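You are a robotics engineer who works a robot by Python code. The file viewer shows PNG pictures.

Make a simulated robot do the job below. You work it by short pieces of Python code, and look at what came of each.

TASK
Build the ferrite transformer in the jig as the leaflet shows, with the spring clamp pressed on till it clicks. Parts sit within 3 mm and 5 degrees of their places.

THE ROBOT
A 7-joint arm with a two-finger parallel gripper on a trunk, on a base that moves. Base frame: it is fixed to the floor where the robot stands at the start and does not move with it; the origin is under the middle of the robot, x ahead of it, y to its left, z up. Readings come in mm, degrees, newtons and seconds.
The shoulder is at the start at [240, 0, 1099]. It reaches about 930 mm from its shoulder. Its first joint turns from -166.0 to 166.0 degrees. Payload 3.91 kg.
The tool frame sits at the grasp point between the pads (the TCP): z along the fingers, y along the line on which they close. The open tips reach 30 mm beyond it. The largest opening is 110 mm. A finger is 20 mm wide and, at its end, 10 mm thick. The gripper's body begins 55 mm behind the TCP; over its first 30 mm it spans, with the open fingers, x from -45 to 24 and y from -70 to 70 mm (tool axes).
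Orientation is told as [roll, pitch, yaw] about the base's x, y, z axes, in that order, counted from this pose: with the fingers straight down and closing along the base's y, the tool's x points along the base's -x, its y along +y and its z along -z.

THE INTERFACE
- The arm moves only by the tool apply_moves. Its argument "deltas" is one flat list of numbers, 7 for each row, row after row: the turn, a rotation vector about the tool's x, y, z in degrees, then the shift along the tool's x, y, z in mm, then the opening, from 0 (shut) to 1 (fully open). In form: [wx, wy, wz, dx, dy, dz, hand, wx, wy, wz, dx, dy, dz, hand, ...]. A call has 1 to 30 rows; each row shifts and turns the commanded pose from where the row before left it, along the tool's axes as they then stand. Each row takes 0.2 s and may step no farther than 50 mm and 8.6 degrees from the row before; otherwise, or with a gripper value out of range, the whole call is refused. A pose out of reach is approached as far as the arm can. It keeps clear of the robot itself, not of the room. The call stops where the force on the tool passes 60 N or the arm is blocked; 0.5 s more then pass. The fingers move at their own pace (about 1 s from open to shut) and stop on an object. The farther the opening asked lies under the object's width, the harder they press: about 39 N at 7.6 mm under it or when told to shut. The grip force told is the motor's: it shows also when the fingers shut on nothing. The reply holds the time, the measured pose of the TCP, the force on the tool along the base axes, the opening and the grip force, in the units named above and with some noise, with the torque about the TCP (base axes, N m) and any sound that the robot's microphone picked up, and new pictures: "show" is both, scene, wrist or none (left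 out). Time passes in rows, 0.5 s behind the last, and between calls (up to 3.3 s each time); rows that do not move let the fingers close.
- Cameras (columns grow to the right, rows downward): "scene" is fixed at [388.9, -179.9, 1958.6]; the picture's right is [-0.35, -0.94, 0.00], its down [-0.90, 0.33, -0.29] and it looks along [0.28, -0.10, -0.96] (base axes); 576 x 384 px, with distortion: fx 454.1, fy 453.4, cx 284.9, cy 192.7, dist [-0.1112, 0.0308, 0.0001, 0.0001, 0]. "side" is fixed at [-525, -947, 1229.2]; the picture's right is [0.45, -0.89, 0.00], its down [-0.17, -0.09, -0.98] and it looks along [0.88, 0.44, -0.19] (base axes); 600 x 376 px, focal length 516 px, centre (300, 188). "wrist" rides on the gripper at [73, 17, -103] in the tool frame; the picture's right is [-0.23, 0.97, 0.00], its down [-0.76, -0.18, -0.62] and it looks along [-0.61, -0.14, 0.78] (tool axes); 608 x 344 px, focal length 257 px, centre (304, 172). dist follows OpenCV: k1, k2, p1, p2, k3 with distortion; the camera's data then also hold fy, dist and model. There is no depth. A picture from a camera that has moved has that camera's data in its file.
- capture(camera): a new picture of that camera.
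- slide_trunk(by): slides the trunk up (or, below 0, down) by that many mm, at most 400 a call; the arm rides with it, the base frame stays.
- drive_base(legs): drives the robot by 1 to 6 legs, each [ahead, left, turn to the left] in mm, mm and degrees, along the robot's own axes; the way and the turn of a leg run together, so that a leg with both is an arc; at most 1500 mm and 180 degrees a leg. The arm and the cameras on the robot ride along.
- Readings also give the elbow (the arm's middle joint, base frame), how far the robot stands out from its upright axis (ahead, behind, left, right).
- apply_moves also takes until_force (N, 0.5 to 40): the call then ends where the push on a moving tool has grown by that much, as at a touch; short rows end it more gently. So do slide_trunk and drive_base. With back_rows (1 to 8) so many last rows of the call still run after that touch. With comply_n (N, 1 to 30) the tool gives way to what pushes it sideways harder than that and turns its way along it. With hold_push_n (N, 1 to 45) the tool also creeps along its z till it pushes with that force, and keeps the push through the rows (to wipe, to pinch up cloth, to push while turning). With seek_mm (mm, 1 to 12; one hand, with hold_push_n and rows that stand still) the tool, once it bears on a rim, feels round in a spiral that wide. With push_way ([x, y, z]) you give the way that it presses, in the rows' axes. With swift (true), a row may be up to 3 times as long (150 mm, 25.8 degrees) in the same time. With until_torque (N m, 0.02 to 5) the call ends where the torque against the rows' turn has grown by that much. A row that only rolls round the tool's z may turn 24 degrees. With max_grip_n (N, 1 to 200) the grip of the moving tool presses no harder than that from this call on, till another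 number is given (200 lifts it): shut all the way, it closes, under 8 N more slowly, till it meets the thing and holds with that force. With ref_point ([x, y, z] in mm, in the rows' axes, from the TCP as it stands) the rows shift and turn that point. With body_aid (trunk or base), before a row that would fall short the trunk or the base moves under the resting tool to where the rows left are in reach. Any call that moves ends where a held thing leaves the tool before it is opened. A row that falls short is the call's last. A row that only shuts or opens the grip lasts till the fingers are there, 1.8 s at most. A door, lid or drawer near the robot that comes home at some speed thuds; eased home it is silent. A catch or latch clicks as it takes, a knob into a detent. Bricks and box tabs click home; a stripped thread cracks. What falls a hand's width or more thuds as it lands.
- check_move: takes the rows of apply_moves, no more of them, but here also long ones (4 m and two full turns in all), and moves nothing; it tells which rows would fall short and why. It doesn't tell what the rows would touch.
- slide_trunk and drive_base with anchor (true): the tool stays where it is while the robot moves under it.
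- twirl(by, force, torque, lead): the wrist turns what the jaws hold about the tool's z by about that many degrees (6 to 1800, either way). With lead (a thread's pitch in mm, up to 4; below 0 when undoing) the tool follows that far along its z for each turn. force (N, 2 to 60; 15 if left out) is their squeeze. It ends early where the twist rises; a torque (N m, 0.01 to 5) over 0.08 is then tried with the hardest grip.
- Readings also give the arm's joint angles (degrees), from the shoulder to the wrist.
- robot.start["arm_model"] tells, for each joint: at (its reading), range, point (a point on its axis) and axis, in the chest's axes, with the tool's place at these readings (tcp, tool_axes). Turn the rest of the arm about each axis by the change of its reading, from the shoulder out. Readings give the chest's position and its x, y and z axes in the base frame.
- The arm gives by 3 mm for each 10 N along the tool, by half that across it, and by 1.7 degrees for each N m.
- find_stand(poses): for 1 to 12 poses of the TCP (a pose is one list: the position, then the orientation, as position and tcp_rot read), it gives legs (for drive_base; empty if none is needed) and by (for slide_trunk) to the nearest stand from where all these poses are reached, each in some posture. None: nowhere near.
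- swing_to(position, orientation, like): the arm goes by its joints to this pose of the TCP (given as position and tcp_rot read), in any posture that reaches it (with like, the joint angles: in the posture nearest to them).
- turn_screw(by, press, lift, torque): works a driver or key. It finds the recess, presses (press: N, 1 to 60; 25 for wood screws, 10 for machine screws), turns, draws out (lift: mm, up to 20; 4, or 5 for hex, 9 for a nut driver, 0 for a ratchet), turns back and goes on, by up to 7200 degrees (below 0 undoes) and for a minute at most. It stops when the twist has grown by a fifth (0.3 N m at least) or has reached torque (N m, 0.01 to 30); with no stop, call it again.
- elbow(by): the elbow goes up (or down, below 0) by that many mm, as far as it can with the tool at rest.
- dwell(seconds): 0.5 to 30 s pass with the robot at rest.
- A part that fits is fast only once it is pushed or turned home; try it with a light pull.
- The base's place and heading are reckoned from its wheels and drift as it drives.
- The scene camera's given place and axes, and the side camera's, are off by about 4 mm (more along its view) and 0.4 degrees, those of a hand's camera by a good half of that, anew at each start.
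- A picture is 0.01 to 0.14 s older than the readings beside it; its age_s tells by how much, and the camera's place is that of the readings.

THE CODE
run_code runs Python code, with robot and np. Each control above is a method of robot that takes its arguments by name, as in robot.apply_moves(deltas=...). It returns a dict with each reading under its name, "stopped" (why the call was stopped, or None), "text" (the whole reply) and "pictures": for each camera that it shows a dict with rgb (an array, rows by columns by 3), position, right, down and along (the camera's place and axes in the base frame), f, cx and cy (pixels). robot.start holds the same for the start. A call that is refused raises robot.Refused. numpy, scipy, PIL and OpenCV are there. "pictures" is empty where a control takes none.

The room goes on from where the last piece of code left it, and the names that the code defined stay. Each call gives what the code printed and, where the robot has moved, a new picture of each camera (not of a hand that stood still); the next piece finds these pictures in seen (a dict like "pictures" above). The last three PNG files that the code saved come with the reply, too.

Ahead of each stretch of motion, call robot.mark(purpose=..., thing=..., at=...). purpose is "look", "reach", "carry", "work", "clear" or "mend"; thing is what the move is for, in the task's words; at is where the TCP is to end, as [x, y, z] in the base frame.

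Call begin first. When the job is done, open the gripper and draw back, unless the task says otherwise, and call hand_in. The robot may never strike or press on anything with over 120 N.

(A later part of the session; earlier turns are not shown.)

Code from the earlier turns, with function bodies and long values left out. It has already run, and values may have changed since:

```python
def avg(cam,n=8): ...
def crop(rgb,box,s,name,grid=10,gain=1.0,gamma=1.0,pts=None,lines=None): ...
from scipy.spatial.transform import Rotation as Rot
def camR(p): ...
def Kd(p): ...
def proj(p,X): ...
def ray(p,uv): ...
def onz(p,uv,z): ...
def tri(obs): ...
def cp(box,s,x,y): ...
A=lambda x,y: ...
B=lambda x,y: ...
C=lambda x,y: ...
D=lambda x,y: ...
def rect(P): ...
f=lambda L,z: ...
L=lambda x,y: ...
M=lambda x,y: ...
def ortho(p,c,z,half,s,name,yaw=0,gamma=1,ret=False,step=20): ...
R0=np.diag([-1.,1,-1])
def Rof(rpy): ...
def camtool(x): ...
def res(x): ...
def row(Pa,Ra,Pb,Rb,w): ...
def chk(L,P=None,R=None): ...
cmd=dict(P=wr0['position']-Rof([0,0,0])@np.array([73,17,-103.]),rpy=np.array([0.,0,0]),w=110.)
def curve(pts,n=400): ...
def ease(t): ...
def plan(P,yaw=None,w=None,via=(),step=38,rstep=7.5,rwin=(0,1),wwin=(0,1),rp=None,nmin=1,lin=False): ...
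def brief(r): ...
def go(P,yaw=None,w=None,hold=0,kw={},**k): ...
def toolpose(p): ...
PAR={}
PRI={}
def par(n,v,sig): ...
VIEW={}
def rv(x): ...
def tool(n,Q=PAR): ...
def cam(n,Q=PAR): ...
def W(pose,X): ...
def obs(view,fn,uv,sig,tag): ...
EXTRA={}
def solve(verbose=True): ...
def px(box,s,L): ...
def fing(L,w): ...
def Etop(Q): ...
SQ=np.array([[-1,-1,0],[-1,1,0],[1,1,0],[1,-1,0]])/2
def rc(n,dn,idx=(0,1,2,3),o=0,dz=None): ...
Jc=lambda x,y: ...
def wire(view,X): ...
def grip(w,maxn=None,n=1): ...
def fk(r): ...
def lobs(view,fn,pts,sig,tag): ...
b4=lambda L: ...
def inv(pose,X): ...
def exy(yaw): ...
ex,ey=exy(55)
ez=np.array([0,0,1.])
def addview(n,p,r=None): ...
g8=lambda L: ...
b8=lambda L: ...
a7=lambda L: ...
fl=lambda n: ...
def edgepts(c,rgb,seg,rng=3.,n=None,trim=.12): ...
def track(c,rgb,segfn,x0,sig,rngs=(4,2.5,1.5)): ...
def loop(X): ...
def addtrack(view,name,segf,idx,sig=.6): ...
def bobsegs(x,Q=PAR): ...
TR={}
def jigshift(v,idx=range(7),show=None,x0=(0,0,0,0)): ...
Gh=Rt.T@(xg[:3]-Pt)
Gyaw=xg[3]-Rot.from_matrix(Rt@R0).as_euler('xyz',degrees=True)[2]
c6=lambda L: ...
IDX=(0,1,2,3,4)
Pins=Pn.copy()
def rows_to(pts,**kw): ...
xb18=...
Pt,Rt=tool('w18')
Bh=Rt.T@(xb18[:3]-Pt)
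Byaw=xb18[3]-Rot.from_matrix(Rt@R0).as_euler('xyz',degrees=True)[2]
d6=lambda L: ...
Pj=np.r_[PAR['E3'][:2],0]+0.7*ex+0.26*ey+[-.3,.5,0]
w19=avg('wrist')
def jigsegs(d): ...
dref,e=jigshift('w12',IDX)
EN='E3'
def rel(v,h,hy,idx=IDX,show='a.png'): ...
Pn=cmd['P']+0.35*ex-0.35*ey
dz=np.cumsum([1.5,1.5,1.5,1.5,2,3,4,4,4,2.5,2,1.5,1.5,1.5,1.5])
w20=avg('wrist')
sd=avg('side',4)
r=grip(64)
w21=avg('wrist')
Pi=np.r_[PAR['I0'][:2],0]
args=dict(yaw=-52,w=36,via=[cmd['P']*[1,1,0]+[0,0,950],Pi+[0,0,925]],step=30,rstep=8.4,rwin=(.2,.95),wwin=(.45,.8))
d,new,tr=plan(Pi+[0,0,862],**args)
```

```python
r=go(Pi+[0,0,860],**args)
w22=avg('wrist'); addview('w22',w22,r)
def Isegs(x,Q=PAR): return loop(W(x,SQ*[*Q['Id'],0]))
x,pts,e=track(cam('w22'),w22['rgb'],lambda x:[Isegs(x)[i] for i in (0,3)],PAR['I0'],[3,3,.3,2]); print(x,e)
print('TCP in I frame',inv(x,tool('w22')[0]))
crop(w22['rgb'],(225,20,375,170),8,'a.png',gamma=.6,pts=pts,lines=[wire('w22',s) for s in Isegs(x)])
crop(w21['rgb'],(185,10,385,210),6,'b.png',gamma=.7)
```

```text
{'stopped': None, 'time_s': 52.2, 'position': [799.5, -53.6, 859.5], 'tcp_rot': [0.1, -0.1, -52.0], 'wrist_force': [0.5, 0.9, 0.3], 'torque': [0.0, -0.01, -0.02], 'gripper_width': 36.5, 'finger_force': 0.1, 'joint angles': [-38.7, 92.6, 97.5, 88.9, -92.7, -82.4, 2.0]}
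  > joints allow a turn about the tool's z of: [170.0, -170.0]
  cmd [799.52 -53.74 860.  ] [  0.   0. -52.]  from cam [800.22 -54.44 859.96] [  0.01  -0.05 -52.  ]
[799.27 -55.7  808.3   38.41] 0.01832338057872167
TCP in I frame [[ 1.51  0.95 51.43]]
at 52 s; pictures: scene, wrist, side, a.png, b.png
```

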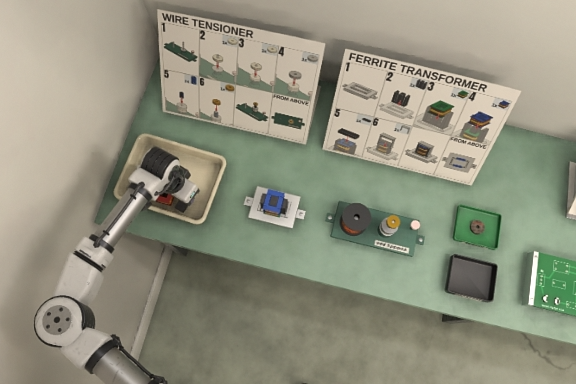

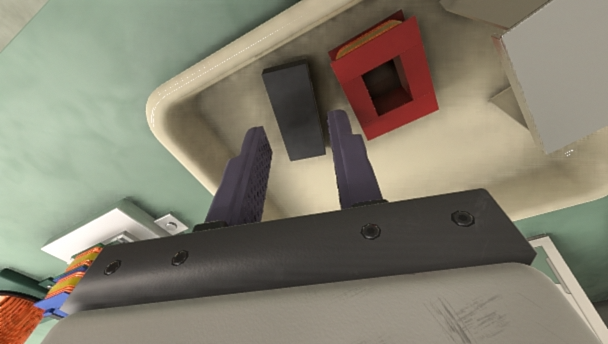

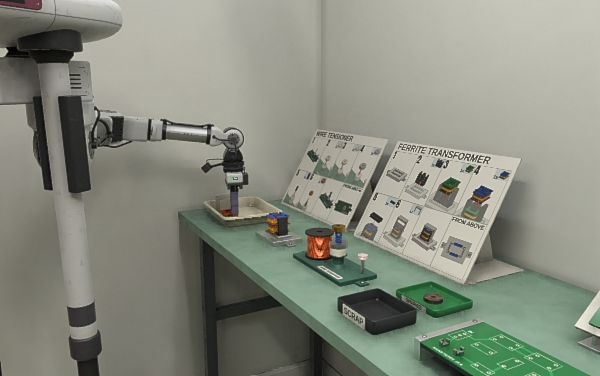

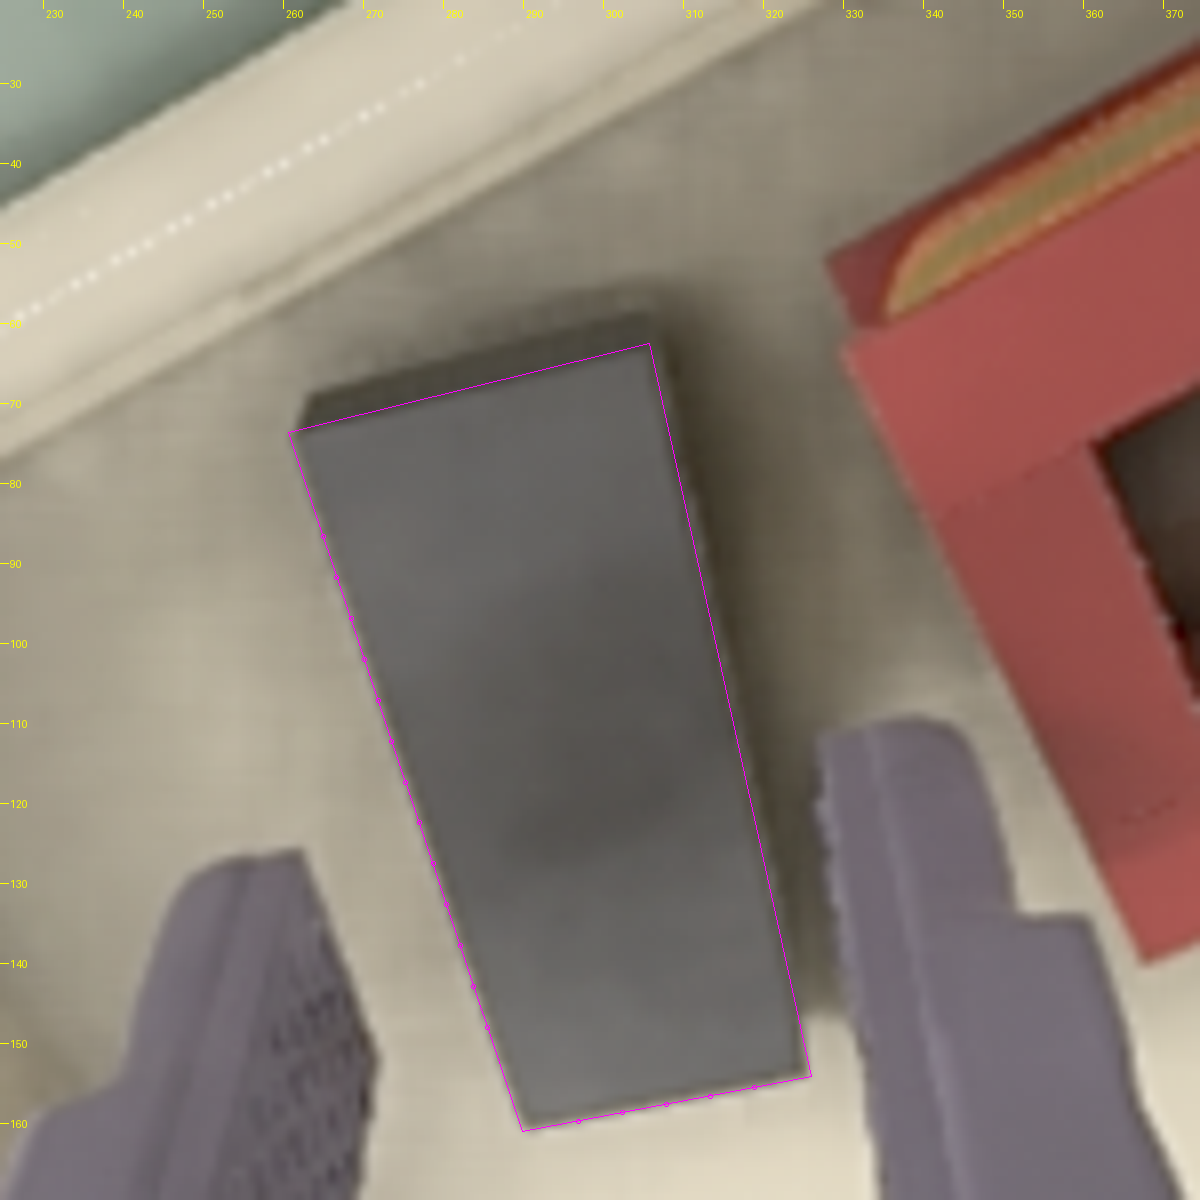

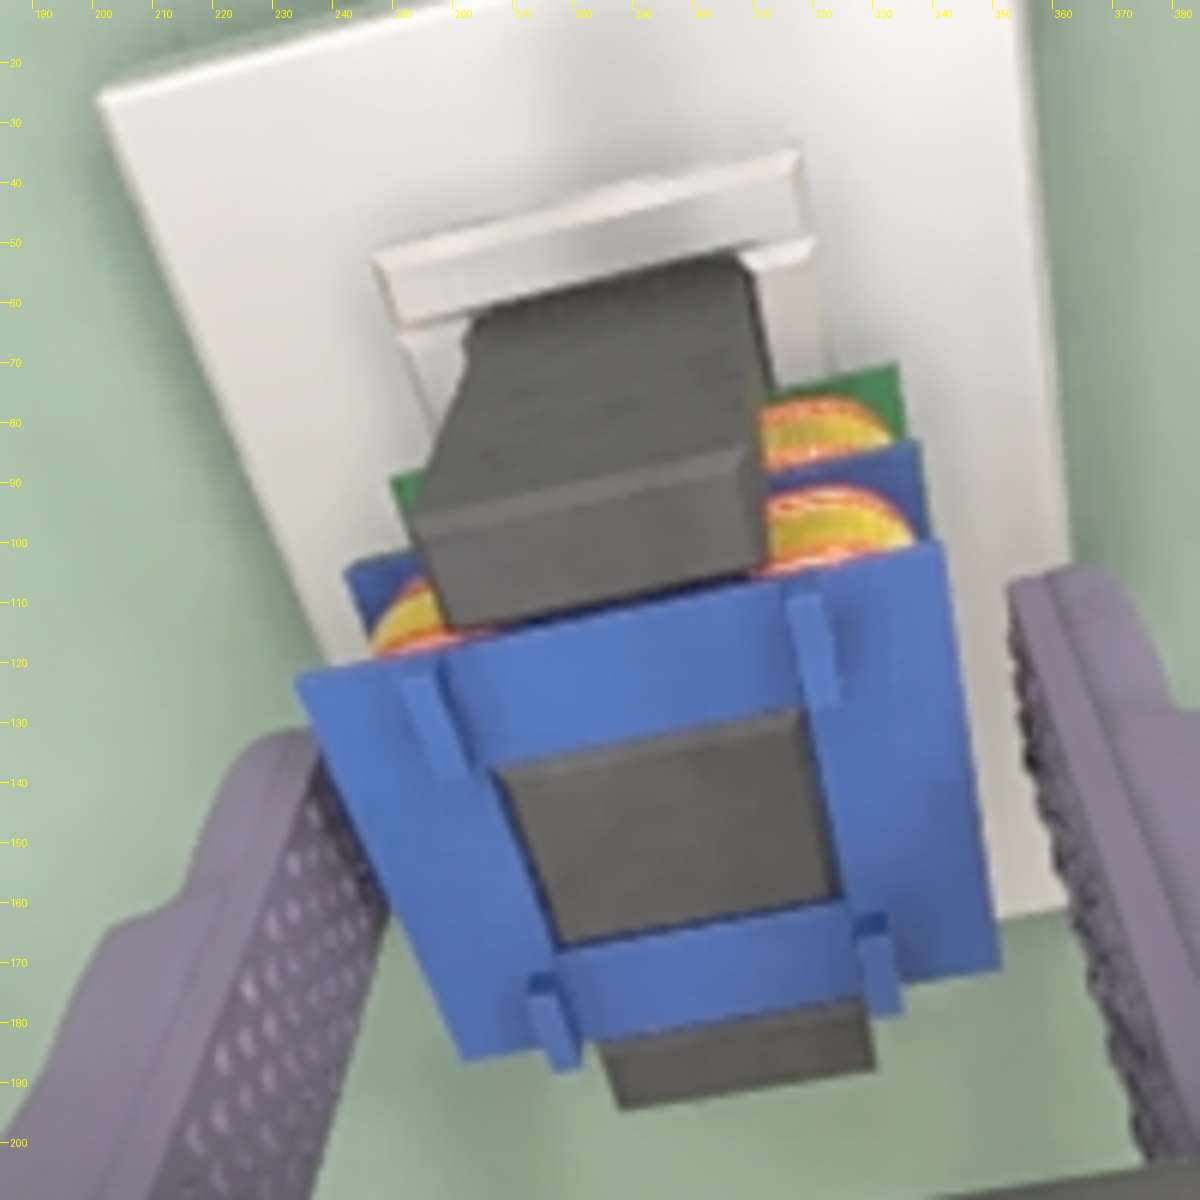

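```python
e8=lambda L:px((225,20),8,L); f6=lambda L:px((185,10),6,L)
obs('w22',rc('I0','Id'),e8([(524,1133),(290,431),(657,343),(809,1076)]),.5,'I')
obs('w22',rc('I0','Id',(1,2),dz=fl('I0')),e8([(305,395),(657,308)]),.5,'Ib')
for v,n,idx in [('w22','R0',range(8)),('w17','B0',range(8))]:
    x,pts,e=track(cam(v),VIEW[v]['rgb'],lambda x:[bobsegs(x)[i] for i in idx],PAR[n],[3,3,.5,2]); TR[v,n]=x; print(v,n,x-PAR[n],e)
    addtrack(v,n,bobsegs,idx); PRI['v_'+v]=(np.zeros(6),np.array([1.]*3+[.15]*3))
par('E4',PAR['E3'].copy(),[5]*4); EXTRA['E4z']=lambda Q:(Q['E4'][2]-Q['E2'][2])/.1
obs('w21',lambda Q:W(Q['E4'],Etop(Q)[[0,1,2,3,4,5,6,7,10,11]]),f6([(406,517),(748,439),(448,632),(770,562),(496,769),(801,709),(562,944),(839,896),(619,1111),(879,1071)]),.6,'Etop')
obs('w21',rc('J','Jd',(0,)),f6([(95,95)]),.5,'J')
lobs('w21',rc('J','Jd',(1,2)),f6([(1029,3),(1074,555)]),.5,'Jb'); lobs('w21',rc('J','Jd',(2,3)),f6([(1035,914)]),.5,'Jd'); lobs('w21',rc('J','Jd',(0,3)),f6([(328,660)]),.5,'Jc')
solve(False)
for n in['wc','floor','I0','Id','Ed','E4','J','C0','Cd','R0','v_w22','v_w21']: print(n,PAR[n])
o=inv(PAR['I0'],tool('w22')[0])[0]; print(o, 'above floor',tool('w22')[0][2]-PAR['floor'][0], inv(PAR['I0'],rc('R0','Gd')(PAR)))
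```

```text
w22 R0 [-0.43 -1.4   0.92 -0.11] 0.2462580756574763
w17 B0 [-1.46  1.22 -0.66 -0.13] 0.1898691635517758
wc [ 1.27  3.65  0.49  0.18  0.04 -0.11]
floor [800.78]
I0 [799.16 -54.03 809.28  38.05]
Id [27.1  64.99]
Ed [64.67 26.9   9.93 19.89]
E4 [ 696.56 -268.49  867.47   54.96]
J [ 696.86 -268.77  811.6    54.87]
C0 [879.85  31.39 860.29  67.5 ]
Cd [31.16 68.94]
R0 [833.97  -9.73 822.52  54.76]
v_w22 [ 0.08  0.72 -0.69  0.   -0.01 -0.01]
v_w21 [ 0.41 -0.39 -0.1  -0.01 -0.01  0.  ]
[ 1.06  0.09 49.76] above floor 58.25988942392269 [[ 41.52 -18.78  13.24]
 [ 25.96  33.03  13.24]
 [ 67.92  45.63  13.24]
 [ 83.48  -6.18  13.24]]
at 52 s; pictures: none, as the robot has not moved
```

```python
ix,iy=exy(38)
Pn=cmd['P']-1.1*ix-0.1*iy
r=go(Pn-26.2*ez,via=[Pn-8*ez],step=5,kw=dict(until_force=5))
if not r['stopped']:
    r=grip(0,30)
    w23=avg('wrist'); addview('w23',w23,r)
    x,pts,e=track(cam('w23'),w23['rgb'],lambda x:[Isegs(x)[i] for i in (1,3)]+[Isegs(x)[0]*[[.4],[1]]+Isegs(x)[0][::-1]*[[.6],[0]]],PAR['I0'],[3,3,.3,1]); print(x,e)
    print('TCP in I frame',inv(x,tool('w23')[0])); xi23=x
    crop(w23['rgb'],(225,50,375,200),8,'a.png',gamma=.6,pts=pts,lines=[wire('w23',s) for s in Isegs(x)])
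    xr,pts,e=track(cam('w23'),w23['rgb'],bobsegs,PAR['R0'],[3,3,2,2]); print(xr-PAR['R0'],e)
```

```text
{'stopped': None, 'time_s': 54.2, 'position': [799.4, -54.2, 833.9], 'tcp_rot': [0.1, -0.2, -51.9], 'wrist_force': [0.1, 0.2, 0.2], 'torque': [0.04, 0.01, -0.03], 'gripper_width': 36.5, 'finger_force': 0.1, 'joint angles': [-38.4, 90.3, 99.0, 88.6, -90.5, -80.9, 1.7]}
  > joints allow a turn about the tool's z of: [170.0, -170.0]
  cmd [798.71 -54.5  833.8 ] [  0.   0. -52.]  from cam [798.96 -54.98 833.26] [ -0.02   0.03 -51.84]
{'stopped': None, 'time_s': 55.2, 'position': [799.4, -54.1, 833.9], 'tcp_rot': [0.1, -0.2, -51.9], 'wrist_force': [-0.4, -0.1, -0.4], 'torque': [-0.02, -0.01, -0.03], 'gripper_width': 25.8, 'finger_force': 26.9, 'joint angles': [-38.4, 90.3, 99.0, 88.6, -90.5, -80.9, 1.7]}
  > mean force: [-0.1, -0.11, 0.27]
  > joints allow a turn about the tool's z of: [170.0, -170.0]
[799.47 -55.46 809.14  38.21] 0.0660748073056288
TCP in I frame [[ 0.33  0.91 24.45]]
[-0.33 -0.69  0.95  0.01] 0.2601483217510183
at 55 s; pictures: scene, wrist, side, a.png
```

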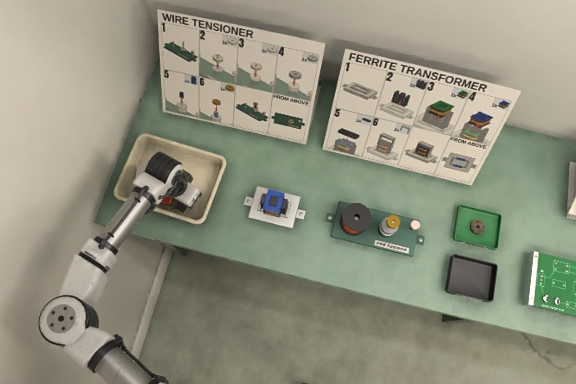

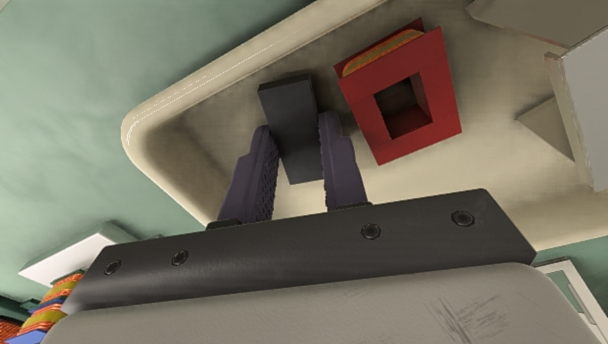

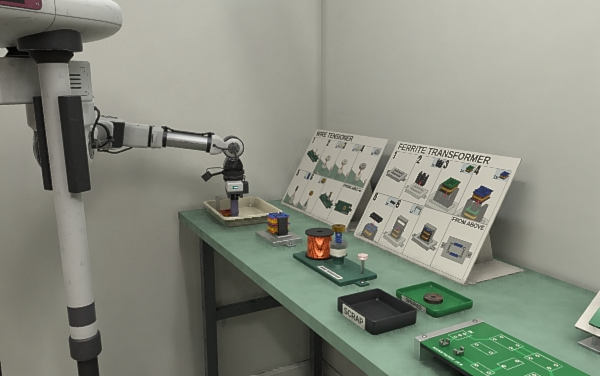

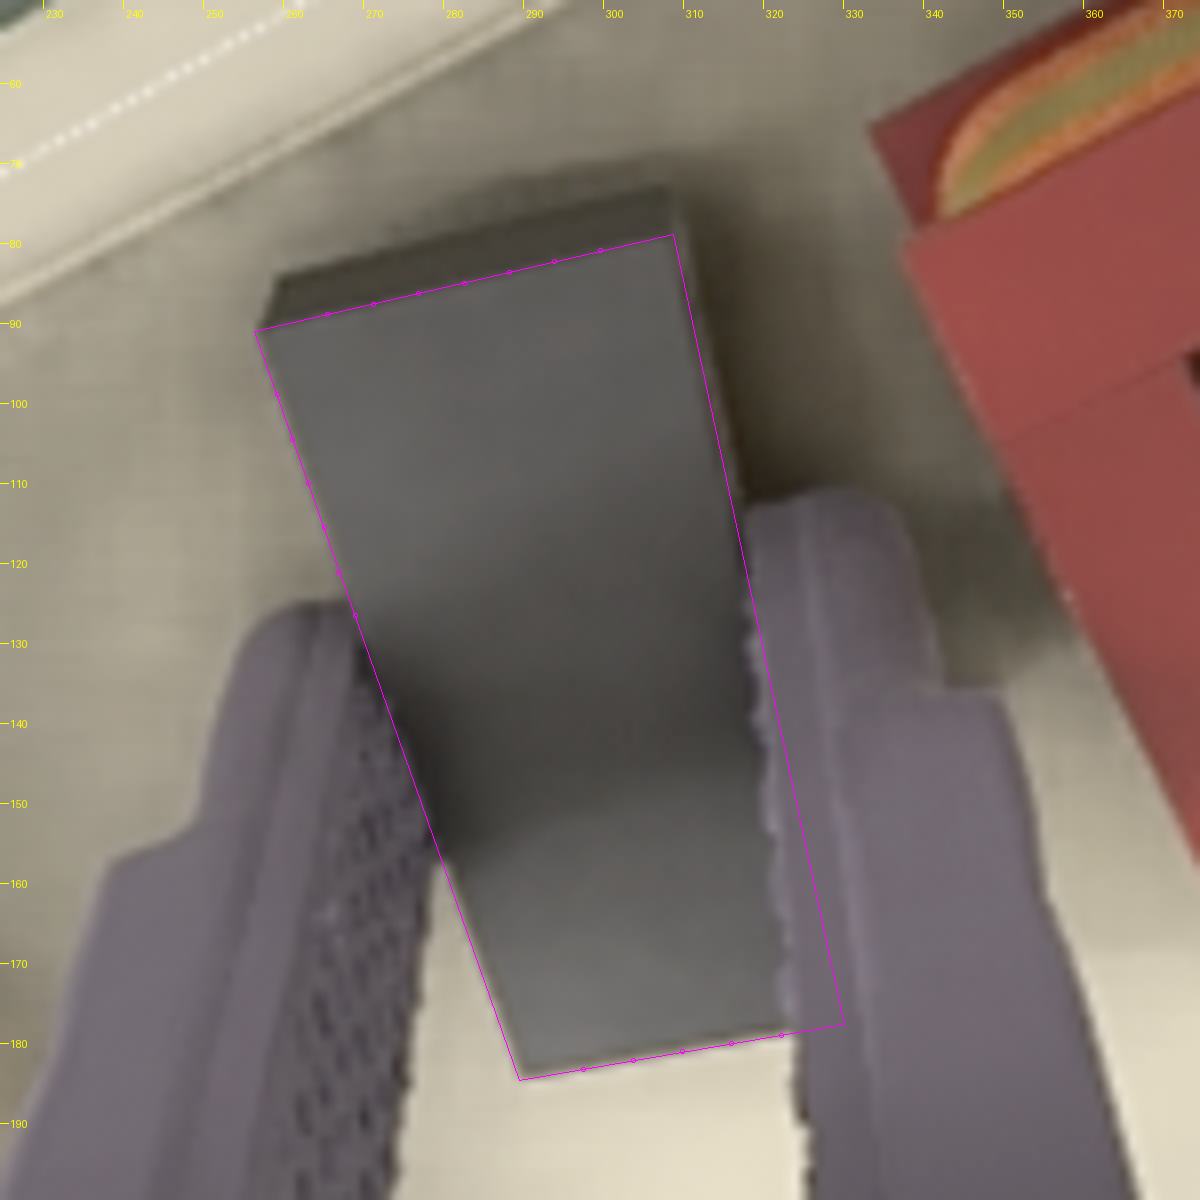

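```python
Pt,Rt=tool('w23'); Ih=Rt.T@(xi23[:3]-Pt); Iyaw=xi23[3]-90-Rot.from_matrix(Rt@R0).as_euler('xyz',degrees=True)[2]; print(Ih,Iyaw)
Pj=np.r_[PAR['E4'][:2],0]-0.7*ex+0.2*ey+[.1,.7,0]; print(Pj)
robot.mark(purpose='carry',thing='I core bar',at=[float(Pj[0]),float(Pj[1]),901])
d,new,tr=plan(Pj+[0,0,915],yaw=54.8,via=[cmd['P']*[1,1,0]+[0,0,945],Pj+[0,0,950]],step=30,rstep=8.4,rwin=(.17,.95))
d+=[0.,0,0,0,0,4,0, 0,0,0,0,0,2.5,0, 0,0,0,0,0,1,0]; print(len(d)/7)
r=robot.apply_moves(deltas=d,show='wrist'); cmd.update(new); cmd['P']=cmd['P']-7.5*ez; brief(r)
w24=avg('wrist'); addview('w24',w24,r)
EN='E2'; dref,e=jigshift('w12',IDX); EN='E4'
rel('w24',Ih,Iyaw,(0,1,2,3),None)
crop(w24['rgb'],(185,0,385,200),6,'a.png',gamma=.6)
crop(w24['rgb'],(240,50,340,130),13,'b.png',gamma=.6)
```

```text
[-0.87 -0.35 24.45] 0.08205016435778134
[ 696.1  -268.25    0.  ]
23.0
{'stopped': None, 'time_s': 60.0, 'position': [695.4, -268.9, 905.9], 'tcp_rot': [0.2, -0.1, 54.8], 'wrist_force': [-0.2, -0.6, -0.5], 'torque': [0.02, -0.01, 0.01], 'gripper_width': 25.8, 'finger_force': 26.5, 'joint angles': [-17.2, 101.9, 98.9, 97.0, -101.1, -80.0, -132.7]}
  > joints allow a turn about the tool's z of: [300.0, -50.0]
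w24 shift [ 0.12  0.   -0.68 -0.08] 0.21 part in E frame [-0.14 -0.19 14.48] -0.08 tool-cmd [-0.19 -1.03 -1.1 ]
at 60 s; pictures: scene, wrist, side, a.png, b.png
```

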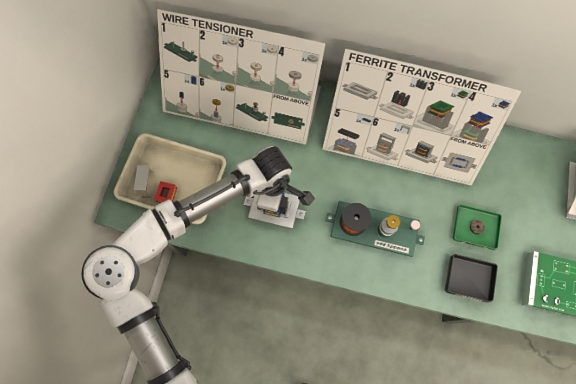

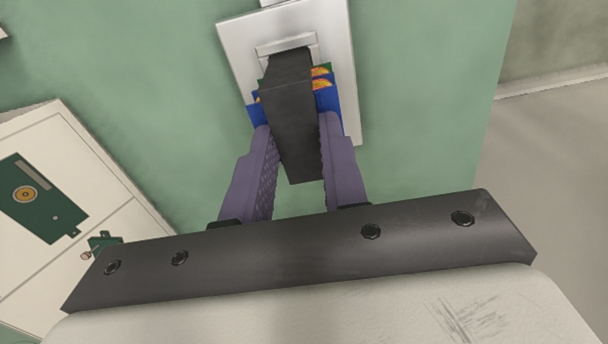

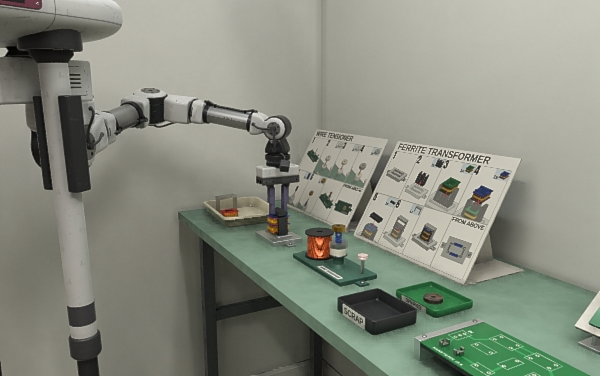

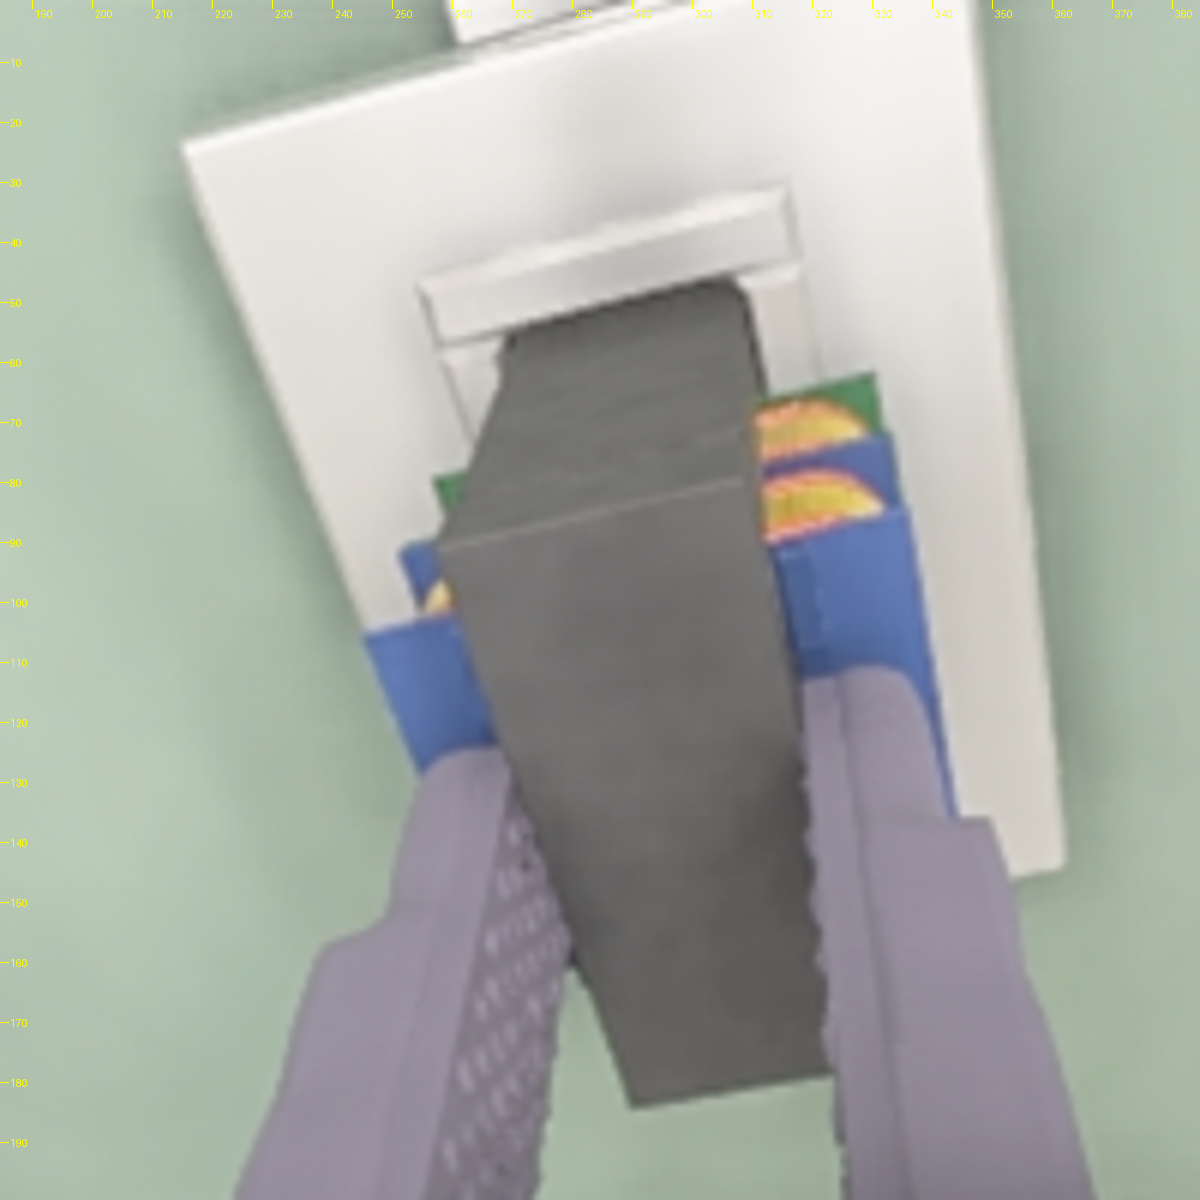

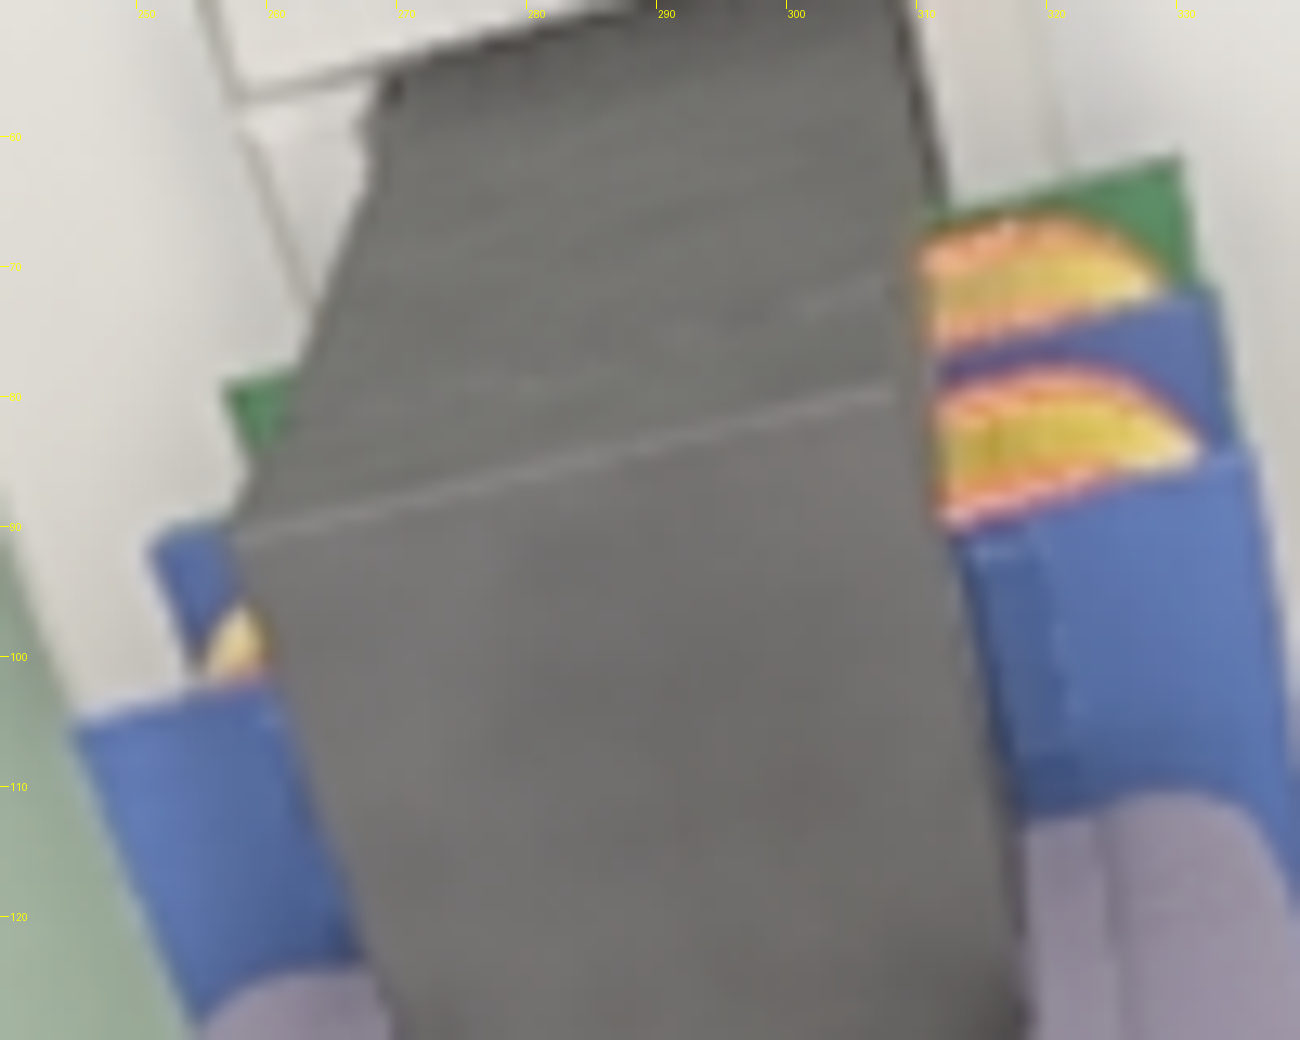

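```python
Pn=cmd['P']+0.25*ex+0.2*ey
dz=np.cumsum([1.2]*9)
r=rows_to([Pn-z*ez for z in dz],until_force=6)
w25=avg('wrist'); addview('w25',w25,r); rel('w25',Ih,Iyaw,(0,1,2,3),None)
crop(w25['rgb'],(240,50,340,130),13,'a.png',gamma=.6)
sd=avg('side',4); crop(sd['rgb'],(240,185,320,255),12,'b.png',gamma=.7)
```

```text
{'stopped': "stopped in row 7: the force on the tool changed by as much as was asked; the commanded pose now lies on the row's line, as far along as the tool got", 'time_s': 61.9, 'position': [695.3, -266.7, 903.8], 'tcp_rot': [0.2, -0.1, 54.8], 'wrist_force': [0.2, 0.0, 1.6], 'torque': [0.01, 0.02, -0.02], 'gripper_width': 25.8, 'finger_force': 26.8, 'joint angles': [-17.4, 101.6, 98.9, 97.1, -100.8, -80.0, -132.6]}
  > joints allow a turn about the tool's z of: [300.0, -40.0]
  > stopped in row 7: the force on the tool changed by as much as was asked; the commanded pose now lies on the row's line, as far along as the tool got
  cmd [ 696.07 -267.93  896.7 ] cam [ 696.39 -268.42  904.26]
w25 shift [-0.12  0.41  0.02 -0.17] 0.22 part in E frame [ 0.94  0.52 12.09] 0.07 tool-cmd [-0.11 -0.04  7.31]
at 62 s; pictures: scene, wrist, side, a.png, b.png
```

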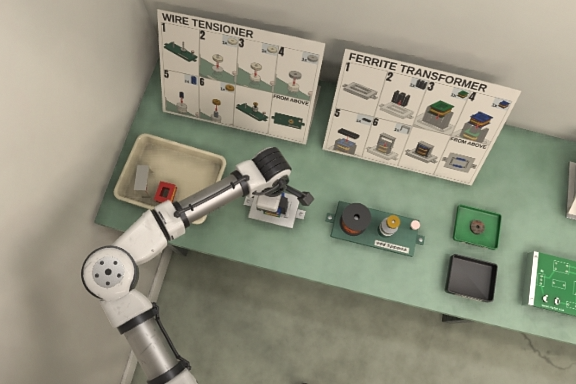

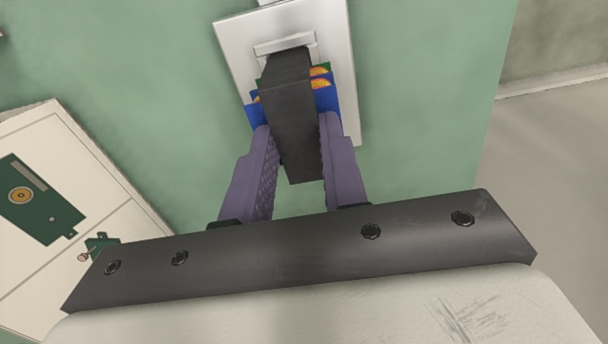

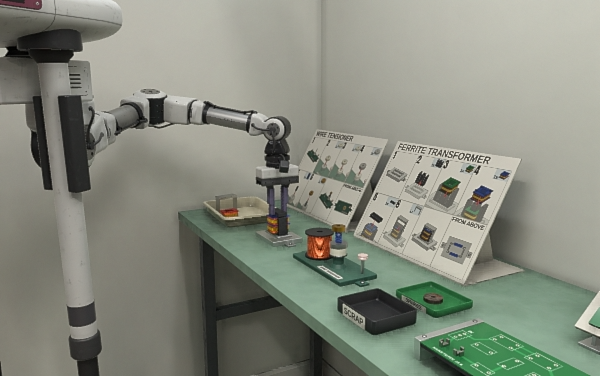

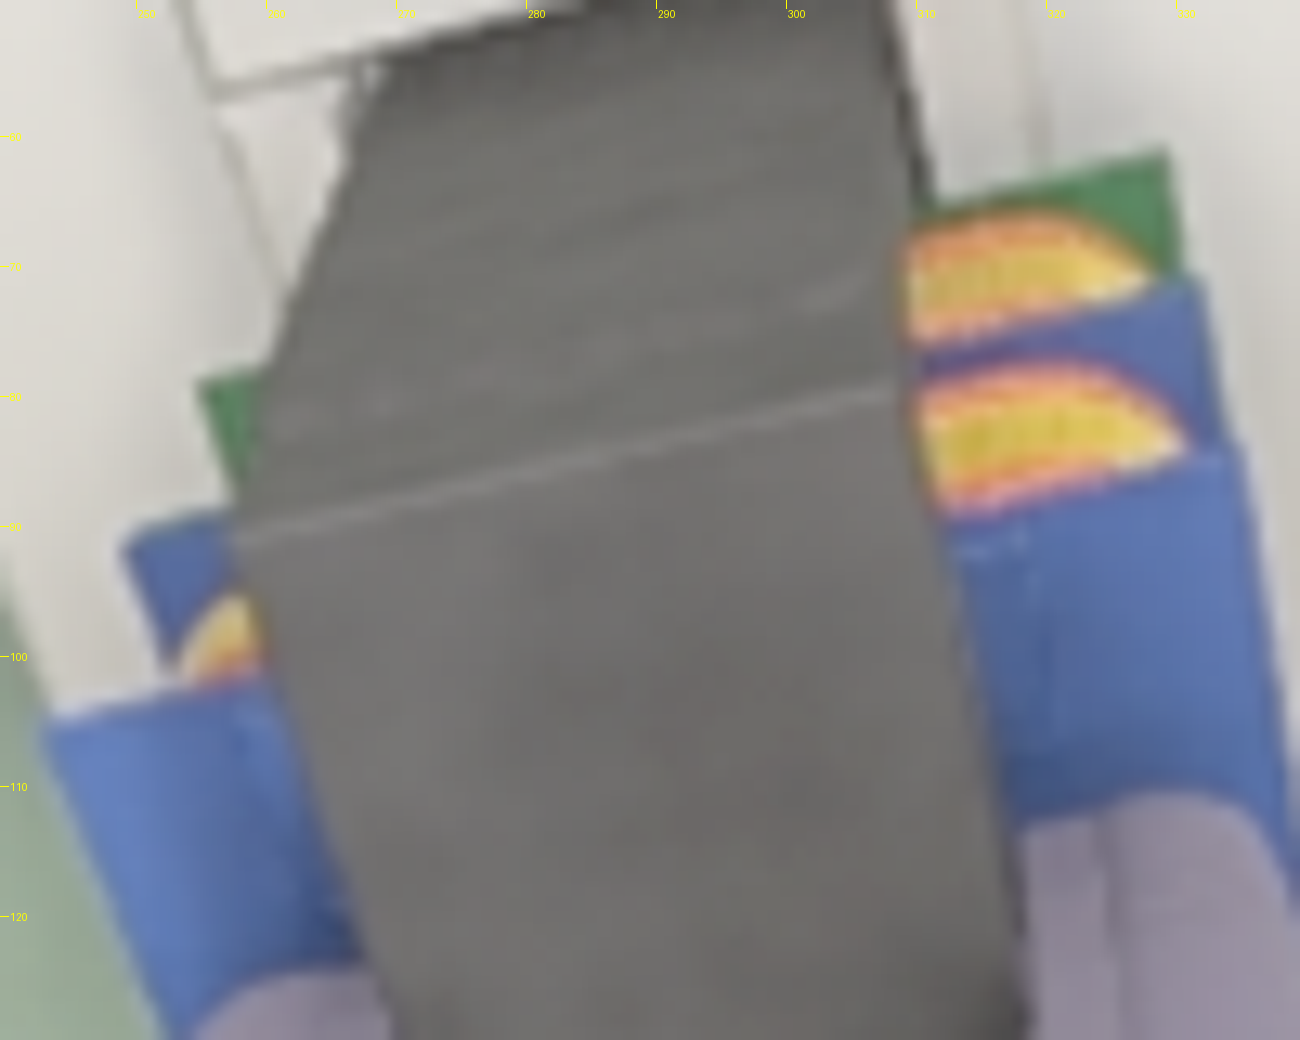

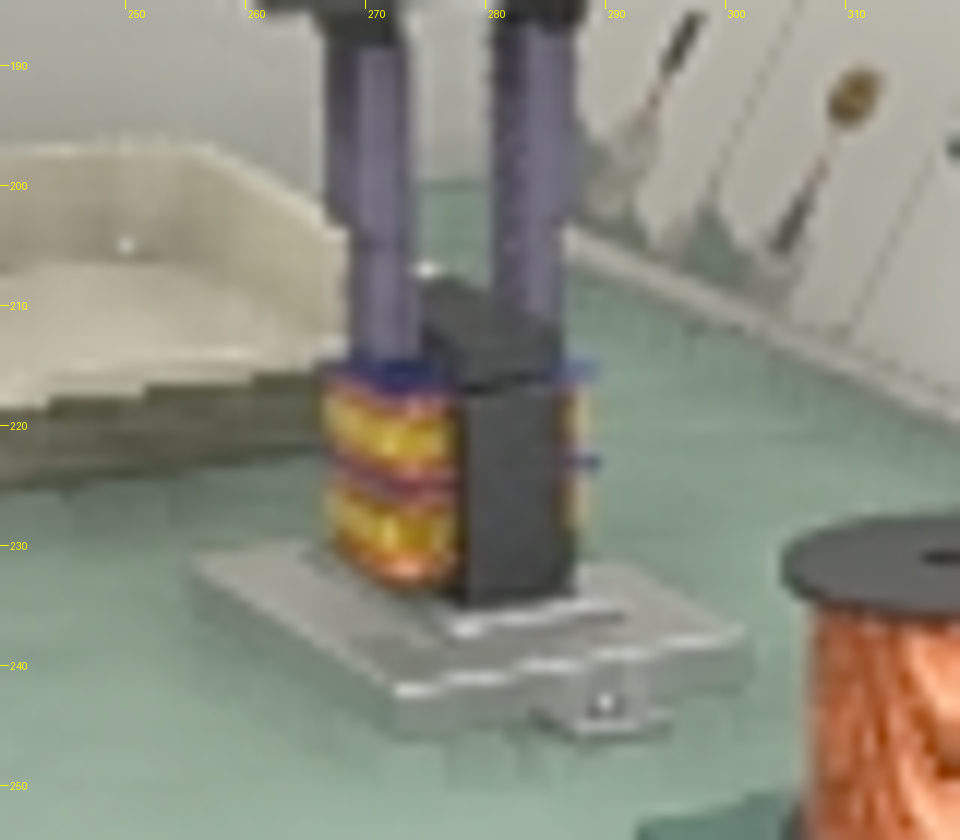

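```python
xb,pts,e=track(cam('w21'),w21['rgb'],lambda x:[bobsegs(x)[i] for i in(0,1,2,3)],np.r_[PAR['E4'][:2],867,55],[3,3,2,2]); print(inv(PAR['E4'],xb[:3]),xb[3]-PAR['E4'][3],e)
print('base',inv(PAR['E4'],[onz(cam('w21'),q,xb[2]) for q in f6([(530,973),(557,971),(857,913),(886,910)])]))
for h in (3,4,5):
    print(h,inv(PAR['E4'],[onz(cam('w21'),q,xb[2]+h) for q in f6([(528,996),(557,992),(858,937),(888,934),(437,675),(470,778),(787,595),(807,708)])])[:,:2].T)
for v in ['w11','w15','w18','w20','w23','w25','w3','w6']:
    print(v,VIEW[v]['P'], fk(VIEW[v]['r'])[0] if 'r' in VIEW[v] else '')
sd25=avg('side',8)
crop(sd25['rgb'],(255,198,300,243),24,'a.png',gamma=.5)
```

```text
[[ 0.73 -0.36 -0.6 ]] 0.39764642741156564 0.16368833849307335
base [[ 13.17 -17.23  -0.6 ]
 [ 13.49 -14.64  -0.6 ]
 [ 12.84  14.35  -0.6 ]
 [ 13.07  17.02  -0.6 ]]
3 [[ 13.54  13.66  13.3   13.55 -20.16 -10.39 -20.86 -10.81]
 [-17.23 -14.43  14.16  16.88 -14.65 -15.08  14.14  13.87]]
4 [[ 12.77  12.89  12.54  12.78 -20.63 -10.95 -21.32 -11.36]
 [-16.9  -14.12  14.22  16.91 -14.34 -14.76  14.19  13.93]]
5 [[ 12.    12.11  11.77  12.01 -21.1  -11.5  -21.79 -11.92]
 [-16.56 -13.81  14.27  16.94 -14.02 -14.45  14.25  13.98]]
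w11 [892.31 -52.77 835.37] [892.46 -51.45 837.62]
w15 [ 696.69 -266.4   857.49] [ 698.27 -265.95  857.96]
w18 [ 850.35 -108.81  834.36] [ 850.83 -109.31  835.26]
w20 [ 697.17 -266.74  879.25] [ 697.46 -267.25  878.96]
w23 [799.16 -54.54 833.59] [799.62 -54.5  832.99]
w25 [ 695.85 -267.56  904.03] [ 696.27 -267.86  903.54]
w3 [945.62  -9.15 864.28] 
w6 [ 696.8  -268.44  876.74]
at 62 s; pictures: a.png
```

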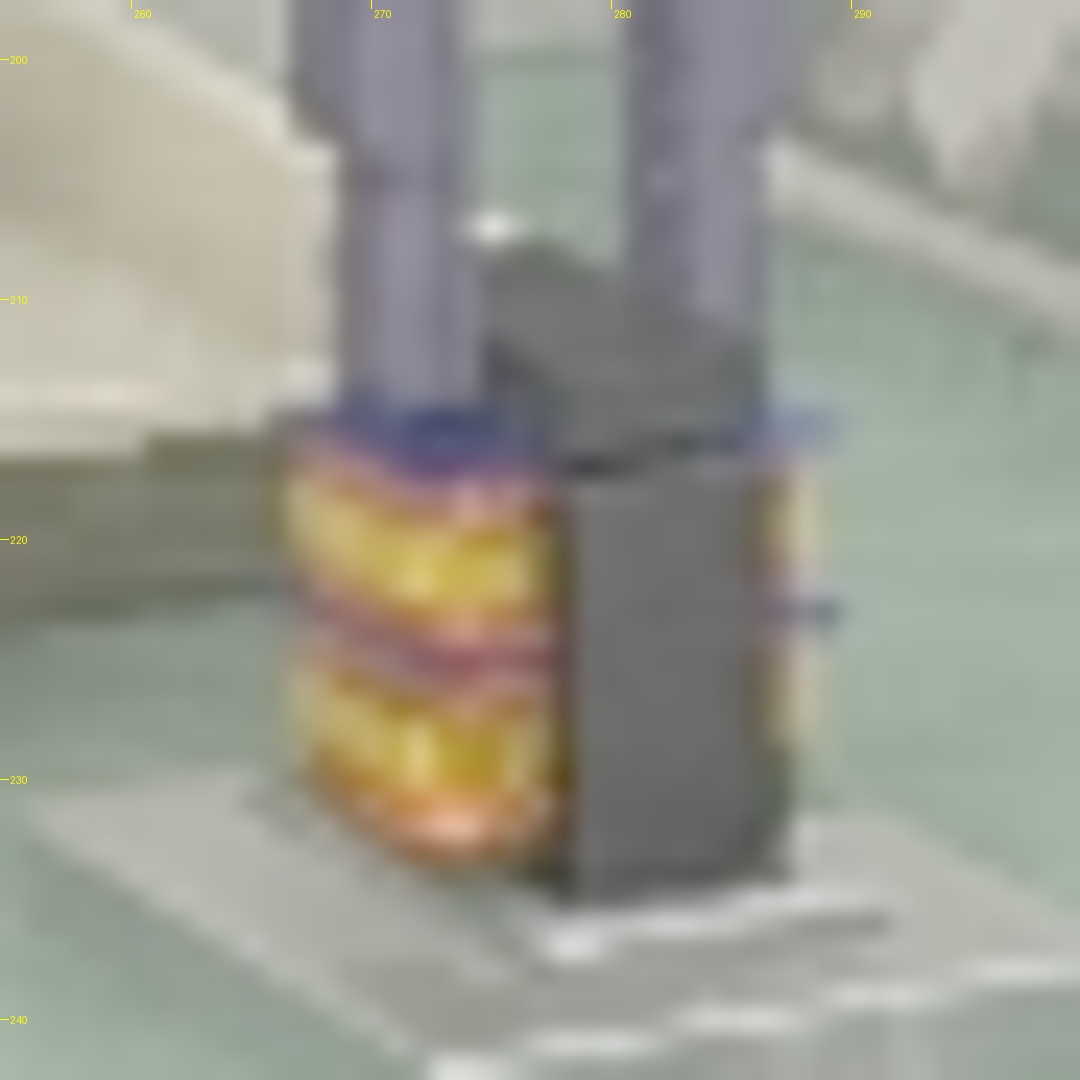

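```python
cmd['P'][2]=903.8
Pn=cmd['P']-0.6*ex-0.8*ey
r=rows_to([(cmd['P']+Pn)/2+.7*ez,Pn+.9*ez,Pn+.4*ez]+[Pn-z*ez for z in np.cumsum([.6]+[1.1]*7)],until_force=7)
w26=avg('wrist'); addview('w26',w26,r); rel('w26',Ih,Iyaw,(0,1,2,3),None)
crop(w26['rgb'],(240,50,340,130),13,'a.png',gamma=.6)
sd26=avg('side',8); crop(sd26['rgb'],(255,198,300,243),24,'b.png',gamma=.5)
```

```text
{'stopped': "stopped in row 11: the force on the tool changed by as much as was asked; the commanded pose now lies on the row's line, as far along as the tool got", 'time_s': 64.8, 'position': [696.5, -268.5, 901.4], 'tcp_rot': [0.1, -0.1, 54.8], 'wrist_force': [-0.8, 0.2, 1.3], 'torque': [0.04, -0.03, 0.0], 'gripper_width': 25.8, 'finger_force': 26.6, 'joint angles': [-17.3, 101.2, 99.0, 97.2, -100.2, -80.0, -132.8]}
  > joints allow a turn about the tool's z of: [300.0, -40.0]
  > stopped in row 11: the force on the tool changed by as much as was asked; the commanded pose now lies on the row's line, as far along as the tool got
  cmd [ 696.39 -268.88  895.5 ] cam [ 696.37 -269.27  901.79]
w26 shift [ 0.73 -0.41  0.32 -0.07] 0.26 part in E frame [0.39 0.4  9.35] -0.08 tool-cmd [-0.68  0.4   5.77]
at 65 s; pictures: scene, wrist, side, a.png, b.png
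```

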